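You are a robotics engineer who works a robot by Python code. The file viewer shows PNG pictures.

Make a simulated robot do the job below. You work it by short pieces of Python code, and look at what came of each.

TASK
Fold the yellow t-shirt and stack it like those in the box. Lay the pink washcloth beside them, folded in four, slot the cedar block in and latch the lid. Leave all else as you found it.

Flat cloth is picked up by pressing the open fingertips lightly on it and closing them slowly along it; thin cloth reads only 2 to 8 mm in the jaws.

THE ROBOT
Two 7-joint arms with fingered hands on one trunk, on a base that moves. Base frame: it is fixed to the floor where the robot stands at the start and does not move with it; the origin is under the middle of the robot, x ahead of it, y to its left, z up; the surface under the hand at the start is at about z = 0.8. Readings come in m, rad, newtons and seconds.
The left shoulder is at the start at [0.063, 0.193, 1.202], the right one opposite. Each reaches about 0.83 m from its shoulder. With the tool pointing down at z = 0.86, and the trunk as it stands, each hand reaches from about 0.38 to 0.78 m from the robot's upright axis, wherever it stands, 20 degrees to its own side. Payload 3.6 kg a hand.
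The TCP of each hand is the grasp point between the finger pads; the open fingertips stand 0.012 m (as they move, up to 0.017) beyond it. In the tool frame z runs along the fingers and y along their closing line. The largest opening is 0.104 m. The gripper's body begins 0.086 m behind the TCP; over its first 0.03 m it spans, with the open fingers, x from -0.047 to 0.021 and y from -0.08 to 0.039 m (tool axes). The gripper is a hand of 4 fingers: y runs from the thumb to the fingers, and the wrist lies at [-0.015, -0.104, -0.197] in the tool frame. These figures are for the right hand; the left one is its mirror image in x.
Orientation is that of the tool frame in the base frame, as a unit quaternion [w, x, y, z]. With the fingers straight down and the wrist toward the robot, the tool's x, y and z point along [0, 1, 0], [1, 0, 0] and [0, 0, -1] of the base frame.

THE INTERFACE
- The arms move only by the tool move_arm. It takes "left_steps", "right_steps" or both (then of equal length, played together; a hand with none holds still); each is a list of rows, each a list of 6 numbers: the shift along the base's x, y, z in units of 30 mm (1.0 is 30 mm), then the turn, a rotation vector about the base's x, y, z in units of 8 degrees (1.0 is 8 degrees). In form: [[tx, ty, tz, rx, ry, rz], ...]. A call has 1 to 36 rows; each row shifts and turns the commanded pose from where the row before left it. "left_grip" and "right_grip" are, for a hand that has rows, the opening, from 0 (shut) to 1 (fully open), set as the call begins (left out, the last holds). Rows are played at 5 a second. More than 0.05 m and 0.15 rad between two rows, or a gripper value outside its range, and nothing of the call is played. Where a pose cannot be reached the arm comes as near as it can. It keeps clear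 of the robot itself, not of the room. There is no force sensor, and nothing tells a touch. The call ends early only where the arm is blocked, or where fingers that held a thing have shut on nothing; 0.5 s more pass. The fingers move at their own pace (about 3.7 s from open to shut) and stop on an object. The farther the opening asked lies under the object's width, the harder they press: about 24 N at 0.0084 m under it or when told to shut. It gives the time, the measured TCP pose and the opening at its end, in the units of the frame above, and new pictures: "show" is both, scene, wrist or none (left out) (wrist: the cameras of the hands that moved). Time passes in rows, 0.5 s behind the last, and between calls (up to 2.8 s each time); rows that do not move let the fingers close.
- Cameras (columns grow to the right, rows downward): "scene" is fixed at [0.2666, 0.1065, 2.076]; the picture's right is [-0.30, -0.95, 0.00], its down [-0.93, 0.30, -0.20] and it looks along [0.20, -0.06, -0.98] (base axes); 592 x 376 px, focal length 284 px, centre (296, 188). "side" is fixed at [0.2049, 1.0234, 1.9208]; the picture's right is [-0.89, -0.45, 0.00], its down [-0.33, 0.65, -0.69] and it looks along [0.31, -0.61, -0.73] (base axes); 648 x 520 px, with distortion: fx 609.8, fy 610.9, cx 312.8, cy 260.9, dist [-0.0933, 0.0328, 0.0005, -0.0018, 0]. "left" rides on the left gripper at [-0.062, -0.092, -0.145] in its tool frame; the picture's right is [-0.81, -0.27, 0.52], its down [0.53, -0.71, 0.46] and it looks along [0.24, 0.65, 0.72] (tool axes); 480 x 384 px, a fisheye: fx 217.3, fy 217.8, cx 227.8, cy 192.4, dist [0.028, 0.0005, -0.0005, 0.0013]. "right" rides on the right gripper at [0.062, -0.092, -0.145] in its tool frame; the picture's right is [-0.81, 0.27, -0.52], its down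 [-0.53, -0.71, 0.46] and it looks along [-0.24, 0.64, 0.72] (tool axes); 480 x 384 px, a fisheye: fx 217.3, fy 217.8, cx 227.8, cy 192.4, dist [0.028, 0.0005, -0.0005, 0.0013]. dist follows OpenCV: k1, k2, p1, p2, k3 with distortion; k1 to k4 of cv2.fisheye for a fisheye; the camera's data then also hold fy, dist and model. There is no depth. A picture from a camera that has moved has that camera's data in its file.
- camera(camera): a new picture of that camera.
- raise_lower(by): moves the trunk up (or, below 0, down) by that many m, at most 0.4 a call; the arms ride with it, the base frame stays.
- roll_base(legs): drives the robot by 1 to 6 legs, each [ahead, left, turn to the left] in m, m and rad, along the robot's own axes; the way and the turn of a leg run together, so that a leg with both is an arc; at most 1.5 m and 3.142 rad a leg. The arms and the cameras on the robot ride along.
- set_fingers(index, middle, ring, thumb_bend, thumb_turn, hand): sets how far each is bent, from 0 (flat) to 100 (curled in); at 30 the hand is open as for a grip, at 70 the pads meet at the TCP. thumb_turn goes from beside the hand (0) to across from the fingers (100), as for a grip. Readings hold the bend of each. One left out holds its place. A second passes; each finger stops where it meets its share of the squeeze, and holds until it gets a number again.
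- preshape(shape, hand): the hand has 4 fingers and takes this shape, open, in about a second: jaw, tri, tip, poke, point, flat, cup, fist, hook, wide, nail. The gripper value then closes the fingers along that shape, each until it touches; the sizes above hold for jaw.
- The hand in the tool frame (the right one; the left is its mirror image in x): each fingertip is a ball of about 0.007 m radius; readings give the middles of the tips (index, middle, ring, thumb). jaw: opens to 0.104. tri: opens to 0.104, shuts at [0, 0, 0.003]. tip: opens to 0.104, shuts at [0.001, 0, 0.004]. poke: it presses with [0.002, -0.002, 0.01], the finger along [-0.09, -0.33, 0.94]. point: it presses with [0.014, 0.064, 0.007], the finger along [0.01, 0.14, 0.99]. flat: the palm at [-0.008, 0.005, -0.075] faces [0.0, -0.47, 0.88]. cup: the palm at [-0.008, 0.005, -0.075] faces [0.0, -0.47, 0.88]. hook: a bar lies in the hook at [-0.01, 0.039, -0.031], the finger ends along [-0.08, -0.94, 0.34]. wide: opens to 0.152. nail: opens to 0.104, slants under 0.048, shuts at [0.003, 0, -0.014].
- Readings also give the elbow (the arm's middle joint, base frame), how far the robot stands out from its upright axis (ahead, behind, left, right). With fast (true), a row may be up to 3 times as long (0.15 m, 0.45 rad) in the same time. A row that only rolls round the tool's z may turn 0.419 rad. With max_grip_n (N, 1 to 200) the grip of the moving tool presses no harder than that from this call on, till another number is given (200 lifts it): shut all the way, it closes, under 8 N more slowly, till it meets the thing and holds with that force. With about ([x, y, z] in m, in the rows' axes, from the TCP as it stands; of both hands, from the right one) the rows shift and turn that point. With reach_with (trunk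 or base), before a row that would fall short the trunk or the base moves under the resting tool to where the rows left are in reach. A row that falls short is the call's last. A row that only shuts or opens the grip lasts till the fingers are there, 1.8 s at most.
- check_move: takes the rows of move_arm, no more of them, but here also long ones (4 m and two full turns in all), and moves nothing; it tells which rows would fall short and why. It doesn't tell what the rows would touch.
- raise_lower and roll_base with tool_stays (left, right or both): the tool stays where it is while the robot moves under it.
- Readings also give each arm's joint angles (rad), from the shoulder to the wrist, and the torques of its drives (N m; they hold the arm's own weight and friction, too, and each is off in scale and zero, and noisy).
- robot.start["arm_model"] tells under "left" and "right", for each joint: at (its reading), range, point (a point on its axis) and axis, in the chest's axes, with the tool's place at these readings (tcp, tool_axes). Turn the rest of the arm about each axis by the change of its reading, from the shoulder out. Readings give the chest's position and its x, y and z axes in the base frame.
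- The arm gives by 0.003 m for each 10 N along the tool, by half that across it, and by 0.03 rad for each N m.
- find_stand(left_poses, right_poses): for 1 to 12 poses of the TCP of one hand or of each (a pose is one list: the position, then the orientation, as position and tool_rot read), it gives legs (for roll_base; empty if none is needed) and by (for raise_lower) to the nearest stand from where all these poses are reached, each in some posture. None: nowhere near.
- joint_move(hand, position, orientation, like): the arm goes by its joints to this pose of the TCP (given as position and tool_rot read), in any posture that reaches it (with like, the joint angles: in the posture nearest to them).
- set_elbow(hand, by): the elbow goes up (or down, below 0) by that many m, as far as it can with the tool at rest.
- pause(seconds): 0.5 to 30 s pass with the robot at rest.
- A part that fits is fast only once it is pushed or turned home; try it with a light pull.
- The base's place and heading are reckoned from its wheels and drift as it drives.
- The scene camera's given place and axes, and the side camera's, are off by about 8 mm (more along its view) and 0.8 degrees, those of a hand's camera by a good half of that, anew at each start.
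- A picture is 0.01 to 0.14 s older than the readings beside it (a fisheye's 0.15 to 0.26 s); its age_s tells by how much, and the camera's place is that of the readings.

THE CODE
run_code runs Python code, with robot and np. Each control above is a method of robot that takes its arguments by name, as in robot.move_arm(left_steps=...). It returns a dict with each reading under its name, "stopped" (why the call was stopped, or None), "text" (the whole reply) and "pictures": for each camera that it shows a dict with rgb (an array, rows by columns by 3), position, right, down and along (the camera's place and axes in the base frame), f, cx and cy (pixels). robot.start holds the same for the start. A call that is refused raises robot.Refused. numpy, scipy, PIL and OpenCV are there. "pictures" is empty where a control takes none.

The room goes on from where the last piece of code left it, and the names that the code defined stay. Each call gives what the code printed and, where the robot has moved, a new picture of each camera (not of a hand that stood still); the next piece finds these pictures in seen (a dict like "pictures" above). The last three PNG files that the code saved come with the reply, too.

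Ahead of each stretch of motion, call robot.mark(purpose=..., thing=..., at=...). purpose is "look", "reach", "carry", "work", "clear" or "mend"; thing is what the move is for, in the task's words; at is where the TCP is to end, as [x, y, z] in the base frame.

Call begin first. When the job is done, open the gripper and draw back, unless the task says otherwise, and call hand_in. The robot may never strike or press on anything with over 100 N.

Request:
begin()

```text
The code runs in /workdir/runs/start0.
clock: 0.0
left_position: [0.4509, 0.3495, 1.0133]
left_tool_rot: [0.001, 0.707, 0.707, -0.001]
left_gripper_width: 0.1037
left_shape: jaw
left_bend: [30.0, 30.0, 30.0, 30.0, 97.0]
left_fingertips: [[-0.0058, 0.0575, 0.0031], [0.0107, 0.0587, 0.0037], [0.0271, 0.0602, -0.0003], [0.0003, -0.0593, 0.0016]]
left_joint angles: [0.684, 0.918, 0.202, 2.171, 0.929, -1.691, 0.36]
left_joint torques: [7.73, 9.08, 4.47, 1.93, -0.44, 0.73, -0.01]
left_elbow: [0.135, 0.444, 1.029]
right_position: [0.4791, -0.4076, 0.9708]
right_tool_rot: [0.0, 0.707, 0.707, 0.0]
right_gripper_width: 0.1037
right_shape: jaw
right_bend: [30.0, 30.0, 30.0, 30.0, 97.0]
right_fingertips: [[0.0061, 0.0578, 0.0031], [-0.011, 0.0592, 0.0044], [-0.0275, 0.059, -0.0001], [0.0, -0.0594, 0.0023]]
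right_joint angles: [0.588, 1.004, 0.183, 1.936, 0.969, -1.428, 0.213]
right_joint torques: [8.32, 11.16, 6.24, 2.68, -0.09, 0.71, -0.02]
right_elbow: [0.115, -0.459, 1.045]
trunk travel left (down, up): [-0.433, 0.103]
robot x, y, heading: [-0.0006, 0.0002, 0.002]
stands out: [0.56, 0.26, 0.52, 0.53]
chest position: [0.0446, 0.0, 1.2103]
chest axes: [[0.905, 0.0, -0.4255], [0.0, 1.0, 0.0], [0.4255, 0.0, 0.905]]
at 0 s; pictures: scene, right, left, side
```

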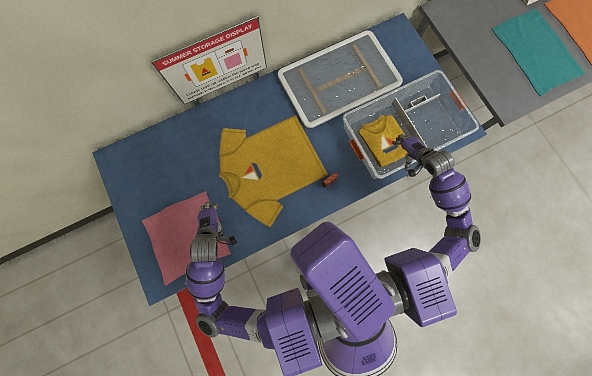

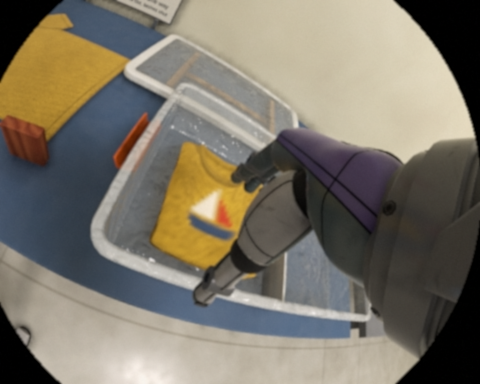

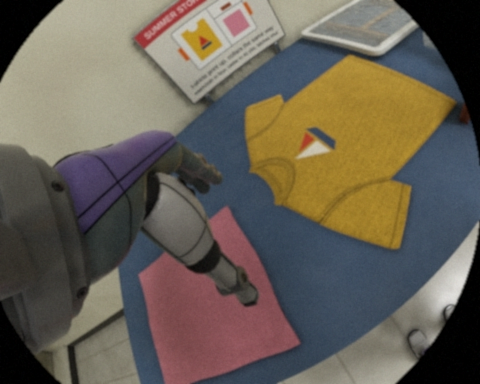

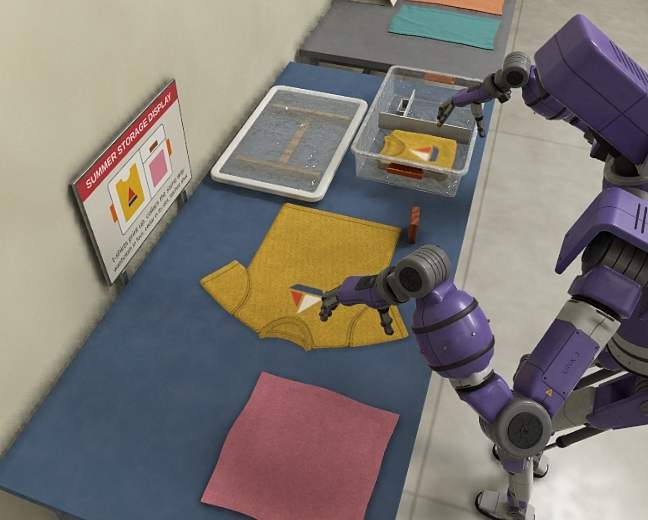

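```python
import numpy as np, cv2, json
from PIL import Image
print(robot.start.keys())
for k,v in robot.start['pictures'].items():
    print(k, {a:(b if a!='rgb' else b.shape) for a,b in v.items()})
print(robot.start['arm_model'])
P0=robot.start['pictures']
def up(img,box,s,name):
    x0,y0,x1,y1=box
    im=Image.fromarray(img[y0:y1,x0:x1]).resize(((x1-x0)*s,(y1-y0)*s),Image.LANCZOS); im.save(name)
up(P0['scene']['rgb'],(260,10,500,200),5,'a.png')
up(P0['side']['rgb'],(190,40,510,270),4,'b.png')
up(P0['side']['rgb'],(60,70,210,300),5,'c.png')
```

```text
dict_keys(['stopped', 'text', 'clock', 'left_position', 'left_tool_rot', 'left_gripper_width', 'left_shape', 'left_bend', 'left_fingertips', 'left_joint angles', 'left_joint torques', 'left_elbow', 'right_position', 'right_tool_rot', 'right_gripper_width', 'right_shape', 'right_bend', 'right_fingertips', 'right_joint angles', 'right_joint torques', 'right_elbow', 'trunk travel left (down, up)', 'robot x, y, heading', 'stands out', 'chest position', 'chest axes', 'pictures', 'arm_model'])
scene {'position': array([0.2666, 0.1065, 2.076 ]), 'right': array([-0.3016, -0.9534,  0.    ]), 'down': array([-0.9332,  0.2952, -0.2049]), 'along': array([ 0.1953, -0.0618, -0.9788]), 'f': 284.4, 'cx': 296.0, 'cy': 188.0, 'age_s': 0.091, 'rgb': (376, 592, 3)}
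right {'position': array([ 0.3867, -0.3466,  1.1161]), 'right': array([ 0.275 , -0.8101,  0.5178]), 'down': array([-0.7131, -0.5331, -0.4553]), 'along': array([ 0.6448, -0.2441, -0.7243]), 'f': 217.3, 'cx': 227.8, 'cy': 192.4, 'fy': 217.8, 'dist': array([ 0.028 ,  0.0005, -0.0005,  0.0013]), 'model': 'fisheye', 'age_s': 0.204, 'rgb': (384, 480, 3)}
left {'position': array([0.3589, 0.2874, 1.158 ]), 'right': array([-0.2744, -0.8113, -0.5163]), 'down': array([-0.7133,  0.5318, -0.4565]), 'along': array([ 0.6449,  0.243 , -0.7246]), 'f': 217.3, 'cx': 227.8, 'cy': 192.4, 'fy': 217.8, 'dist': array([ 0.028 ,  0.0005, -0.0005,  0.0013]), 'model': 'fisheye', 'age_s': 0.207, 'rgb': (384, 480, 3)}
side {'position': array([0.2049, 1.0234, 1.9208]), 'right': array([-0.8934, -0.4493,  0.    ]), 'down': array([-0.3265,  0.6492, -0.687 ]), 'along': array([ 0.3087, -0.6137, -0.7267]), 'f': 609.8, 'cx': 312.8, 'cy': 260.9, 'fy': 610.9, 'dist': array([-0.0933,  0.0328,  0.0005, -0.0018,  0.    ]), 'model': 'radial', 'age_s': 0.056, 'rgb': (520, 648, 3)}
{'left': {'at': [0.6833, 0.91735, 0.20263, 2.17171, 0.92869, -1.69192, 0.35901], 'range': [[-1.15192, 2.96706], [-0.40143, 2.56563], [-2.56563, 2.56563], [0.03491, 2.51327], [-2.86234, 2.86234], [-2.00713, 2.00713], [-3.00197, 3.00197]], 'point': [[0.02, 0.1246, 0.0], [0.02, 0.1926, 0.0], [0.0559, 0.2669, -0.0441], [0.159, 0.4439, -0.1254], [0.2091, 0.4329, -0.0436], [0.273, 0.3648, 0.1286], [0.3217, 0.3647, 0.1029]], 'axis': [[0.0, -1.0, 0.0], [0.7755, 0.0, 0.6314], [-0.3839, -0.794, 0.4714], [0.6471, -0.5955, -0.4761], [-0.3263, 0.348, -0.8789], [-0.1643, -0.9365, -0.3098], [-0.8846, 0.001, 0.4663]], 'slides': [False, False, False, False, False, False, False], 'tcp': [0.4515, 0.3495, -0.0054], 'tool_axes': [[0.0006, 1.0, -0.001], [0.9048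, -0.0001, 0.4259], [0.4259, -0.0012, -0.9048]]}, 'right': {'at': [0.58853, 1.00426, 0.18291, 1.93487, 0.96901, -1.42681, 0.21345], 'range': [[-1.15192, 2.96706], [-0.40143, 2.56563], [-2.56563, 2.56563], [0.03491, 2.51327], [-2.86234, 2.86234], [-2.00713, 2.00713], [-3.00197, 3.00197]], 'point': [[0.02, -0.1246, 0.0], [0.02, -0.1926, 0.0], [0.0479, -0.2716, -0.0418], [0.1343, -0.4587, -0.1196], [0.2034, -0.4634, -0.0521], [0.3167, -0.4224, 0.1022], [0.3653, -0.4225, 0.0766]], 'axis': [[0.0, -1.0, 0.0], [-0.8317, 0.0, -0.5552], [0.298, -0.8438, -0.4464], [-0.6119, -0.5277, 0.5891], [0.5785, 0.2093, 0.7884], [0.0982, -0.9774, 0.1874], [0.8844, -0.0007, -0.4668]], 'slides': [False, False, False, False, False, False, False], 'tcp': [0.4951, -0.4076, -0.0318], 'tool_axes': [[0.0007, 1.0, -0.0001], [0.905, -0.0006, 0.4253], [0.4253, -0.0004, -0.905]]}}
at 0 s; pictures: a.png, b.png, c.png
```

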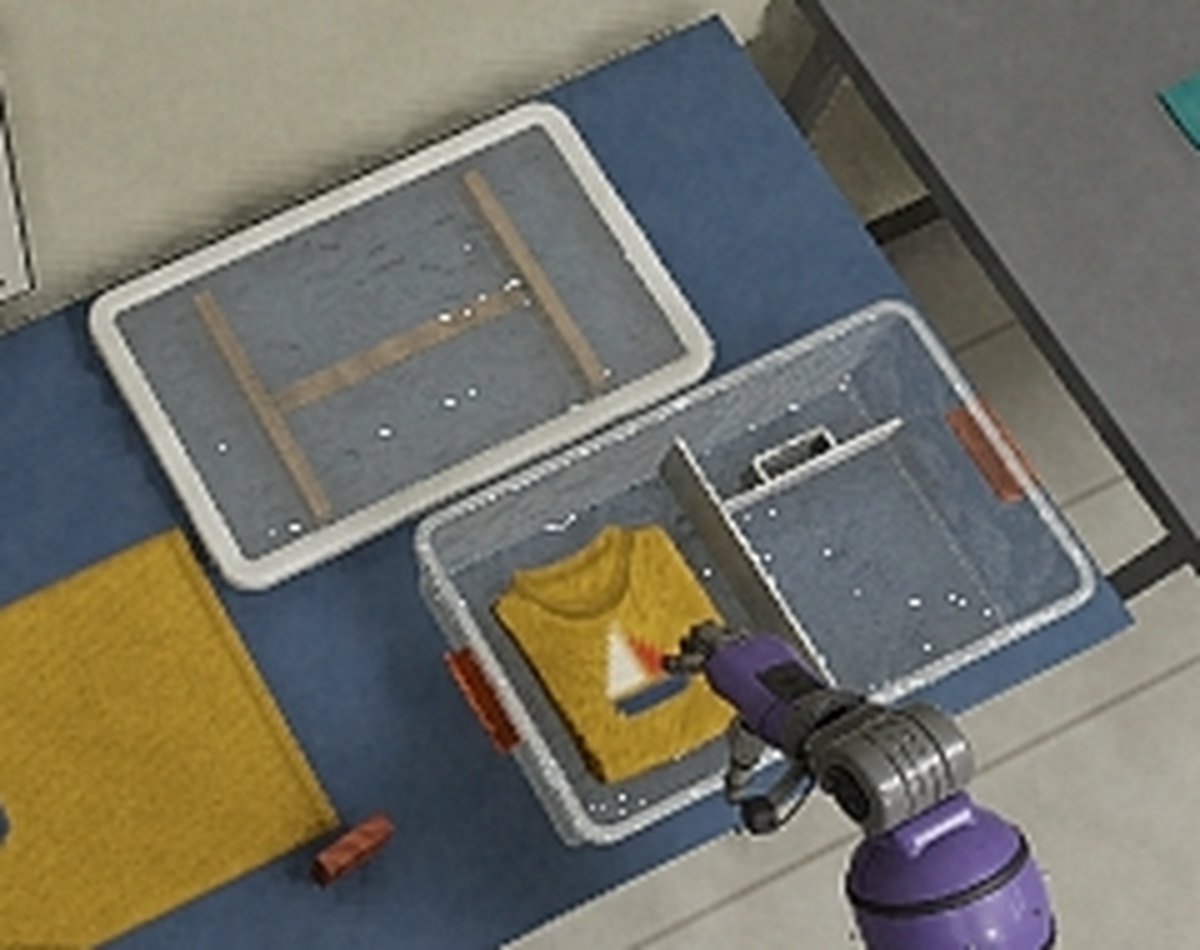

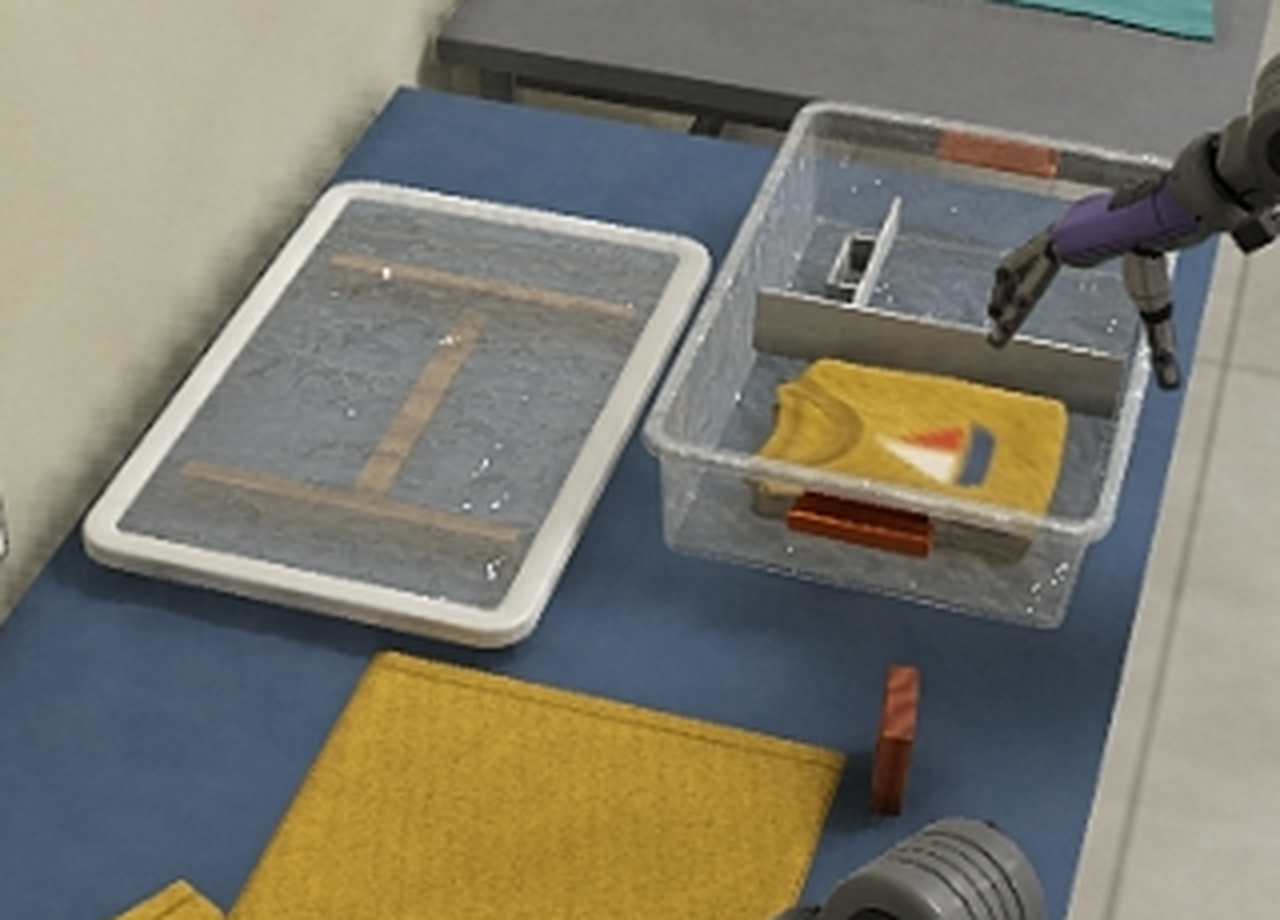

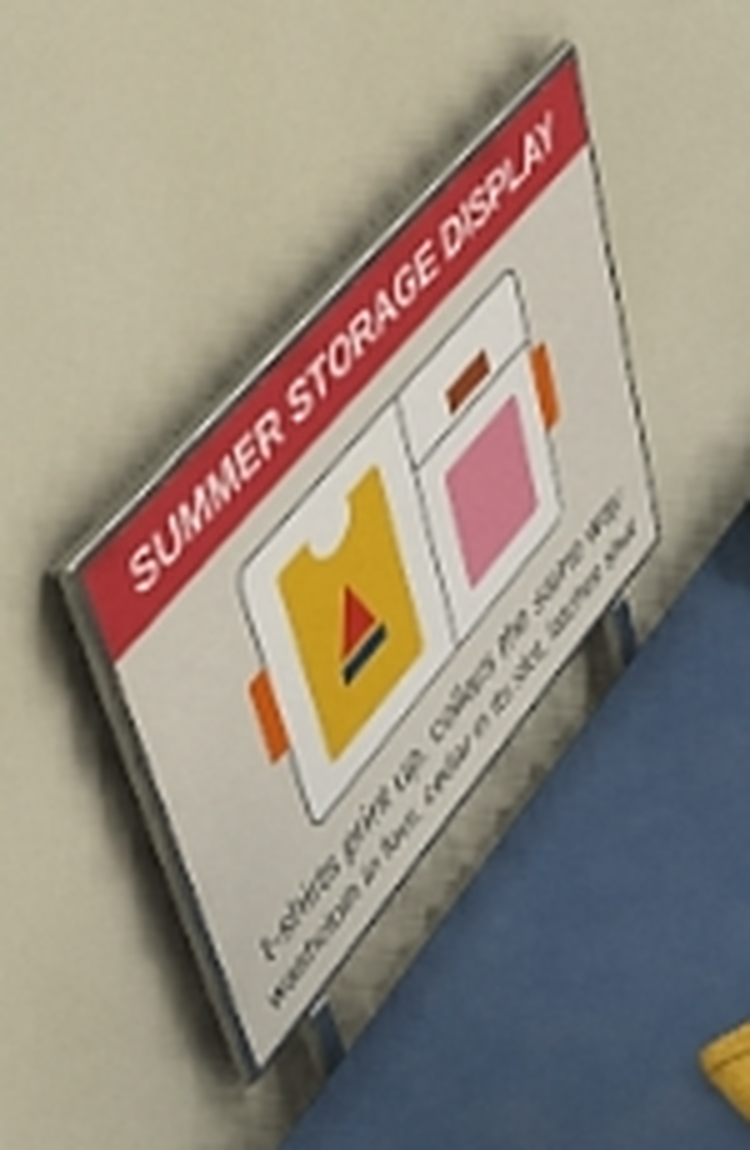

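```python
from scipy.spatial.transform import Rotation as Rot
def proj(c,P):
    P=np.asarray(P,float); d=P-c['position']
    X=d@c['right'];Y=d@c['down'];Z=d@c['along']
    fx=c['f'];fy=c.get('fy',fx);m=c.get('model')
    if m=='fisheye':
        r=np.hypot(X,Y);th=np.arctan2(r,Z);k=c['dist']
        td=th*(1+k[0]*th**2+k[1]*th**4+k[2]*th**6+k[3]*th**8)
        s=td/np.maximum(r,1e-9);x=X*s;y=Y*s
    else:
        x=X/Z;y=Y/Z
        if m=='radial':
            k1,k2,p1,p2,k3=c['dist'];r2=x*x+y*y;g=1+k1*r2+k2*r2**2+k3*r2**3
            x,y=x*g+2*p1*x*y+p2*(r2+2*x*x),y*g+p1*(r2+2*y*y)+2*p2*x*y
    return np.stack([fx*x+c['cx'],fy*y+c['cy']],-1)
def ray(c,uv):
    fx=c['f'];fy=c.get('fy',fx);m=c.get('model')
    x=(uv[0]-c['cx'])/fx;y=(uv[1]-c['cy'])/fy
    if m=='fisheye':
        td=np.hypot(x,y);k=c['dist'];th=td
        for i in range(20): th=td/(1+k[0]*th**2+k[1]*th**4+k[2]*th**6+k[3]*th**8)
        v=np.array([x/td*np.sin(th),y/td*np.sin(th),np.cos(th)])
    else:
        if m=='radial':
            K=np.eye(3); x,y=cv2.undistortPoints(np.array([[[x,y]]]),K,np.array(c['dist']))[0,0]
        v=np.array([x,y,1.])
    d=v[0]*c['right']+v[1]*c['down']+v[2]*c['along'];return d/np.linalg.norm(d)
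def onz(c,uv,z):
    d=ray(c,uv);return c['position']+d*(z-c['position'][2])/d[2]
def tri(*obs):
    A=np.zeros((3,3));b=np.zeros(3)
    for c,uv in obs:
        d=ray(c,uv);M=np.eye(3)-np.outer(d,d);A+=M;b+=M@c['position']
    p=np.linalg.solve(A,b)
    return p.round(4),[round(float(np.linalg.norm(np.cross(p-c['position'],ray(c,uv)))),4) for c,uv in obs]
def grab(name,n=6):
    cs=[robot.camera(camera=name)['pictures'][name] for i in range(n)]
    c=dict(cs[-1]);c['rgb']=np.mean([k['rgb'].astype(float) for k in cs],0).round().astype(np.uint8);return c
def ortho(c,z,xr,yr,res=0.001,grid=0.05,name=None):
    xs=np.arange(xr[1],xr[0],-res);ys=np.arange(yr[1],yr[0],-res)
    Y,X=np.meshgrid(ys,xs);P=np.stack([X,Y,np.full_like(X,z)],-1)
    uv=proj(c,P).astype(np.float32)
    im=cv2.remap(np.ascontiguousarray(c['rgb']),uv[...,0],uv[...,1],cv2.INTER_CUBIC)
    if grid:
        ov=im.copy()
        for x in np.arange(np.ceil(xr[0]/grid)*grid,xr[1],grid):
            r=int(round((xr[1]-x)/res));cv2.line(ov,(0,r),(im.shape[1],r),(255,255,255),1)
        for y in np.arange(np.ceil(yr[0]/grid)*grid,yr[1],grid):
            r=int(round((yr[1]-y)/res));cv2.line(ov,(r,0),(r,im.shape[0]),(255,255,255),1)
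        im=cv2.addWeighted(ov,0.3,im,0.7,0)
        for x in np.arange(np.ceil(xr[0]/grid)*grid,xr[1],grid):
            r=int(round((xr[1]-x)/res));cv2.putText(im,'%.2f'%x,(0,r-2),0,0.4,(0,255,0),1)
        for y in np.arange(np.ceil(yr[0]/grid)*grid,yr[1],grid):
            r=int(round((yr[1]-y)/res));cv2.putText(im,'%.2f'%y,(r+1,12),0,0.4,(0,255,0),1)
    if name: Image.fromarray(im).save(name)
    return im
S0={k:grab(k) for k in ['scene','side','left','right']}
print(robot.camera(camera='scene').keys())
ortho(S0['scene'],0.8,(0.25,1.0),(-0.8,0.75),0.001,name='a.png')
ortho(S0['side'],0.8,(0.25,1.0),(-0.8,0.75),0.001,name='b.png')
ortho(S0['left'],0.8,(0.25,1.0),(-0.8,0.75),0.001,name='c.png')
```

```text
dict_keys(['stopped', 'text', 'taken', 'pictures'])
at 0 s; pictures: a.png, b.png, c.png
```

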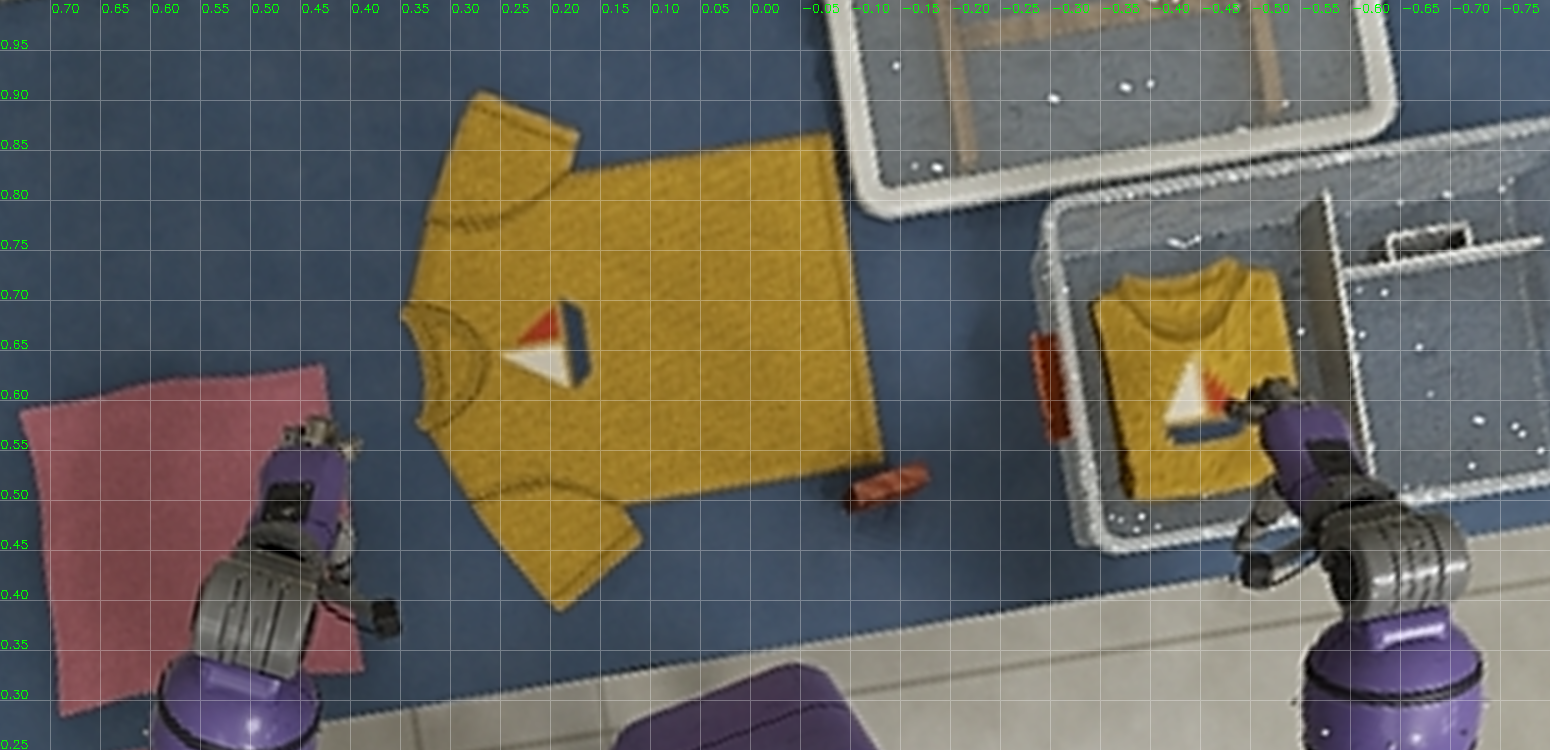

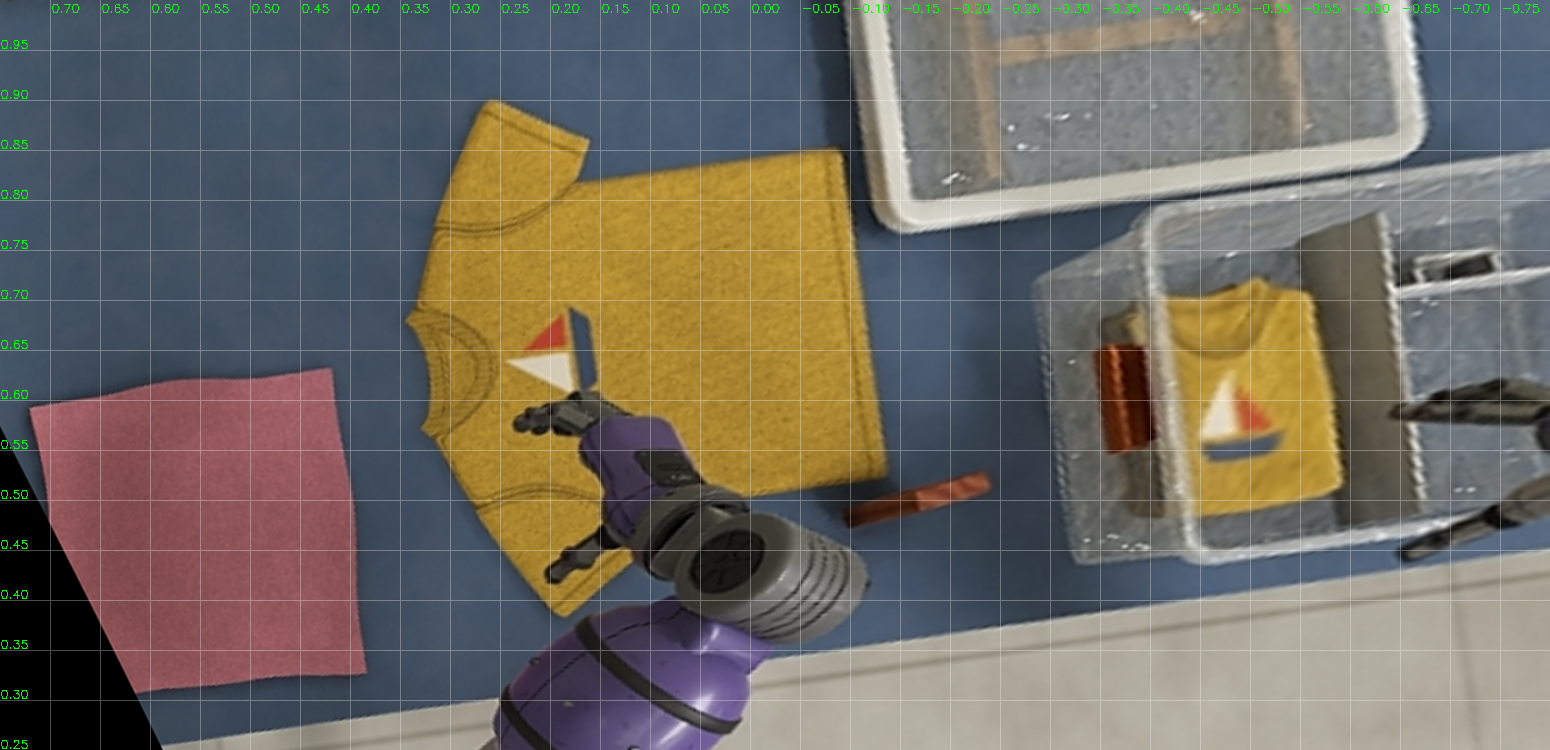

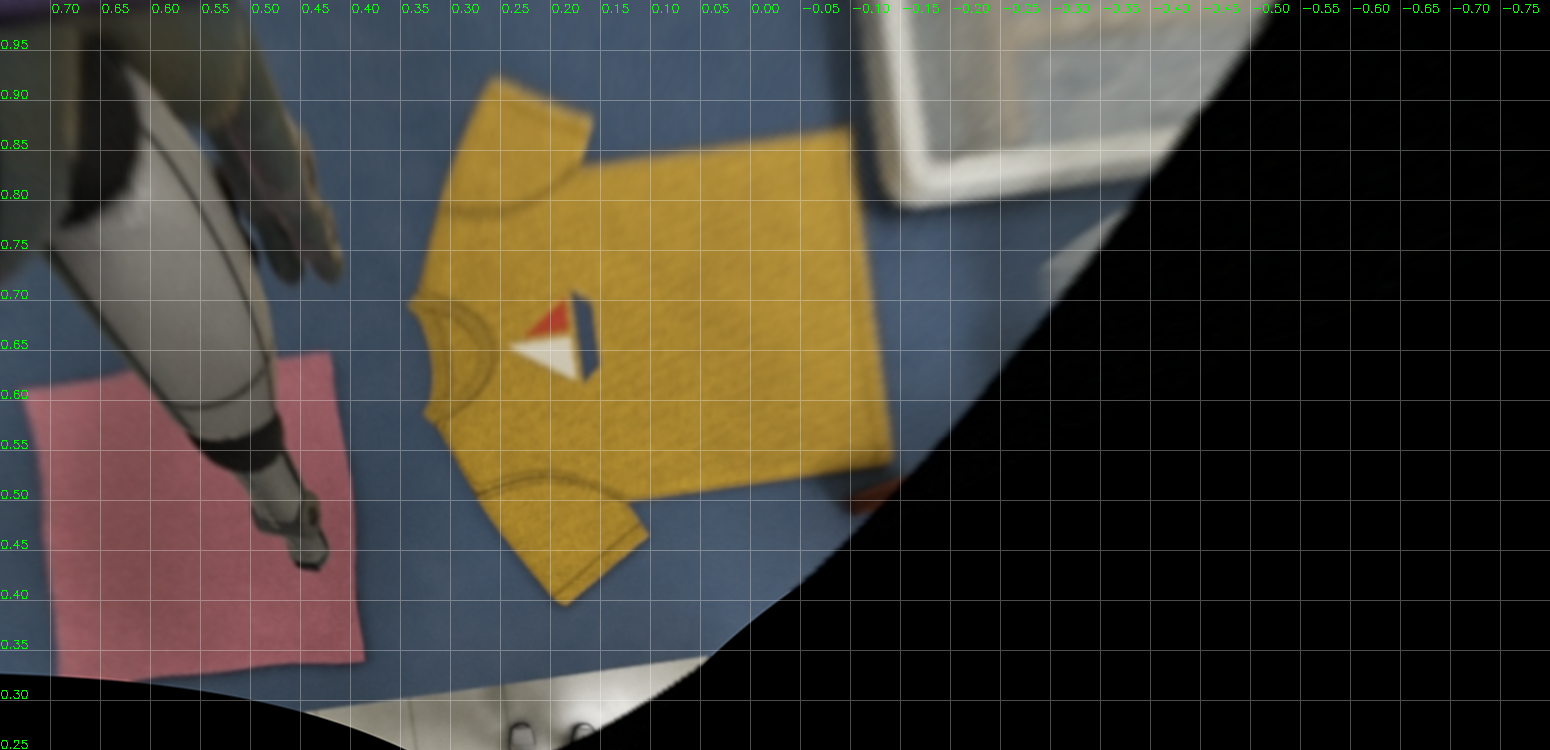

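```python
def crop(c,box,s,name=None,pts=None,tick=10):
    x0,y0,x1,y1=box
    im=np.array(Image.fromarray(c['rgb'][y0:y1,x0:x1]).resize(((x1-x0)*s,(y1-y0)*s),Image.BICUBIC))
    if tick:
        for x in range((x0//tick+1)*tick,x1,tick):
            X=int((x-x0+.5)*s);cv2.line(im,(X,0),(X,6),(0,255,0),1);cv2.putText(im,str(x),(X-10,17),0,0.35,(0,255,0),1)
        for y in range((y0//tick+1)*tick,y1,tick):
            Y=int((y-y0+.5)*s);cv2.line(im,(0,Y),(6,Y),(0,255,0),1);cv2.putText(im,str(y),(8,Y+4),0,0.35,(0,255,0),1)
    if pts is not None:
        for u,v in proj(c,np.array(pts)).reshape(-1,2):
            cv2.circle(im,(int((u-x0+.5)*s),int((v-y0+.5)*s)),3,(0,255,255),1)
    if name: Image.fromarray(im).save(name)
    return im
def q2R(q): return Rot.from_quat([q[1],q[2],q[3],q[0]])
def R2q(R):
    q=R.as_quat();return [float(q[3]),float(q[0]),float(q[1]),float(q[2])]
def tips(r,h): return np.array(r[h+'_position'])+q2R(r[h+'_tool_rot']).apply(np.array(r[h+'_fingertips']))
r0=robot.start
T=np.vstack([tips(r0,'left'),tips(r0,'right')])
crop(S0['side'],(400,240,648,520),4,'a.png',tick=20)
a=crop(S0['side'],(305,265,425,345),8,pts=T);b=crop(S0['side'],(420,65,540,145),8,pts=T)
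Image.fromarray(np.vstack([a,b])).save('b.png')
crop(S0['scene'],(170,120,490,376),4,'c.png',pts=T,tick=20)
```

```text
at 0 s; pictures: a.png, b.png, c.png
```

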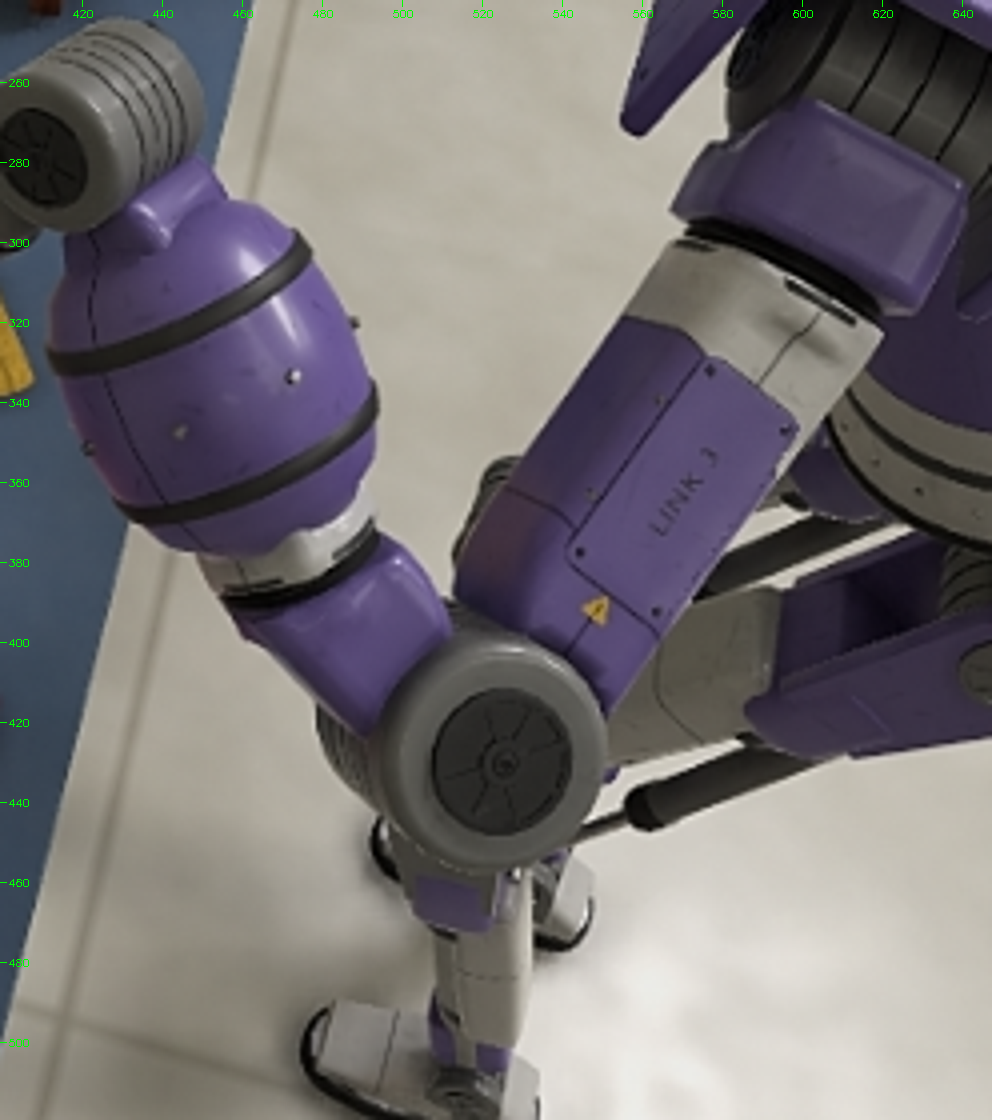

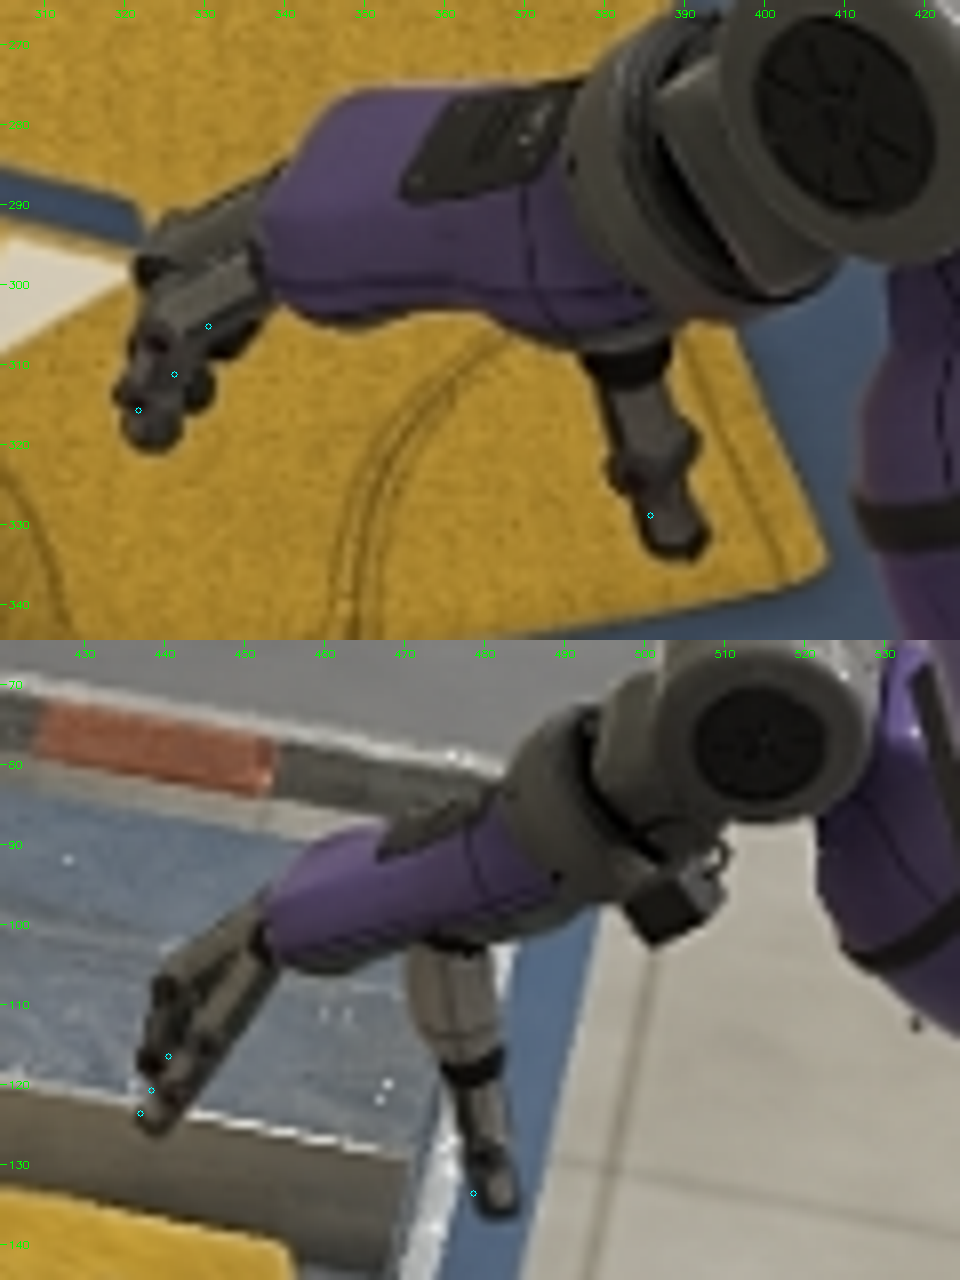

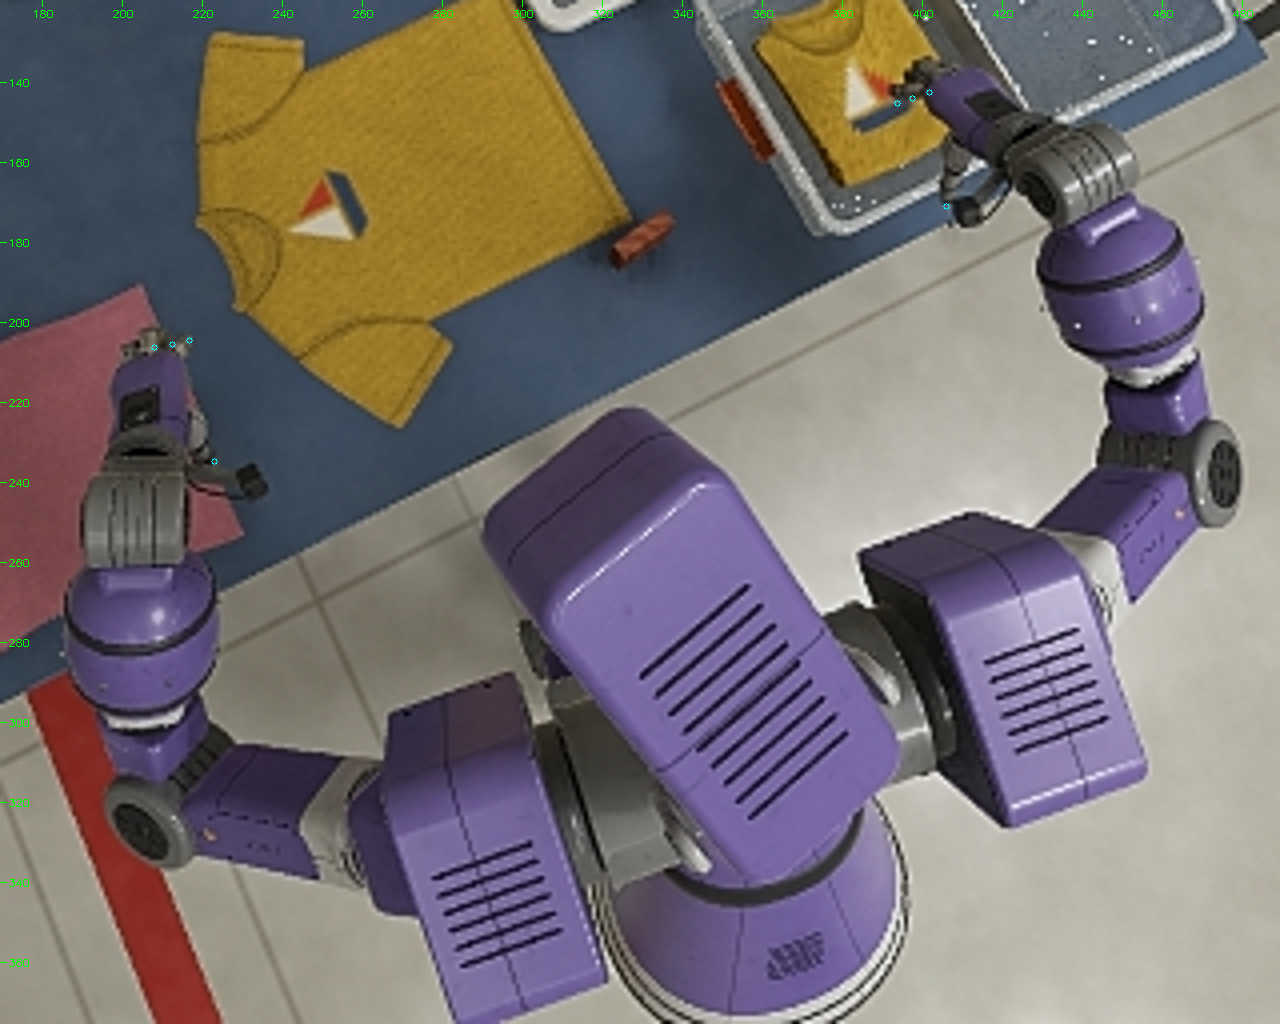

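```python
ortho(S0['right'],0.8,(0.25,1.0),(-0.8,0.75),0.001,name='a.png')
a=crop(S0['left'],(160,140,280,320),6,pts=tips(r0,'left'));b=crop(S0['right'],(175,140,295,320),6,pts=tips(r0,'right'))
Image.fromarray(np.hstack([a,b])).save('b.png')
crop(S0['right'],(0,20,400,340),4,'c.png',tick=20)
```

```text
at 0 s; pictures: a.png, b.png, c.png
```

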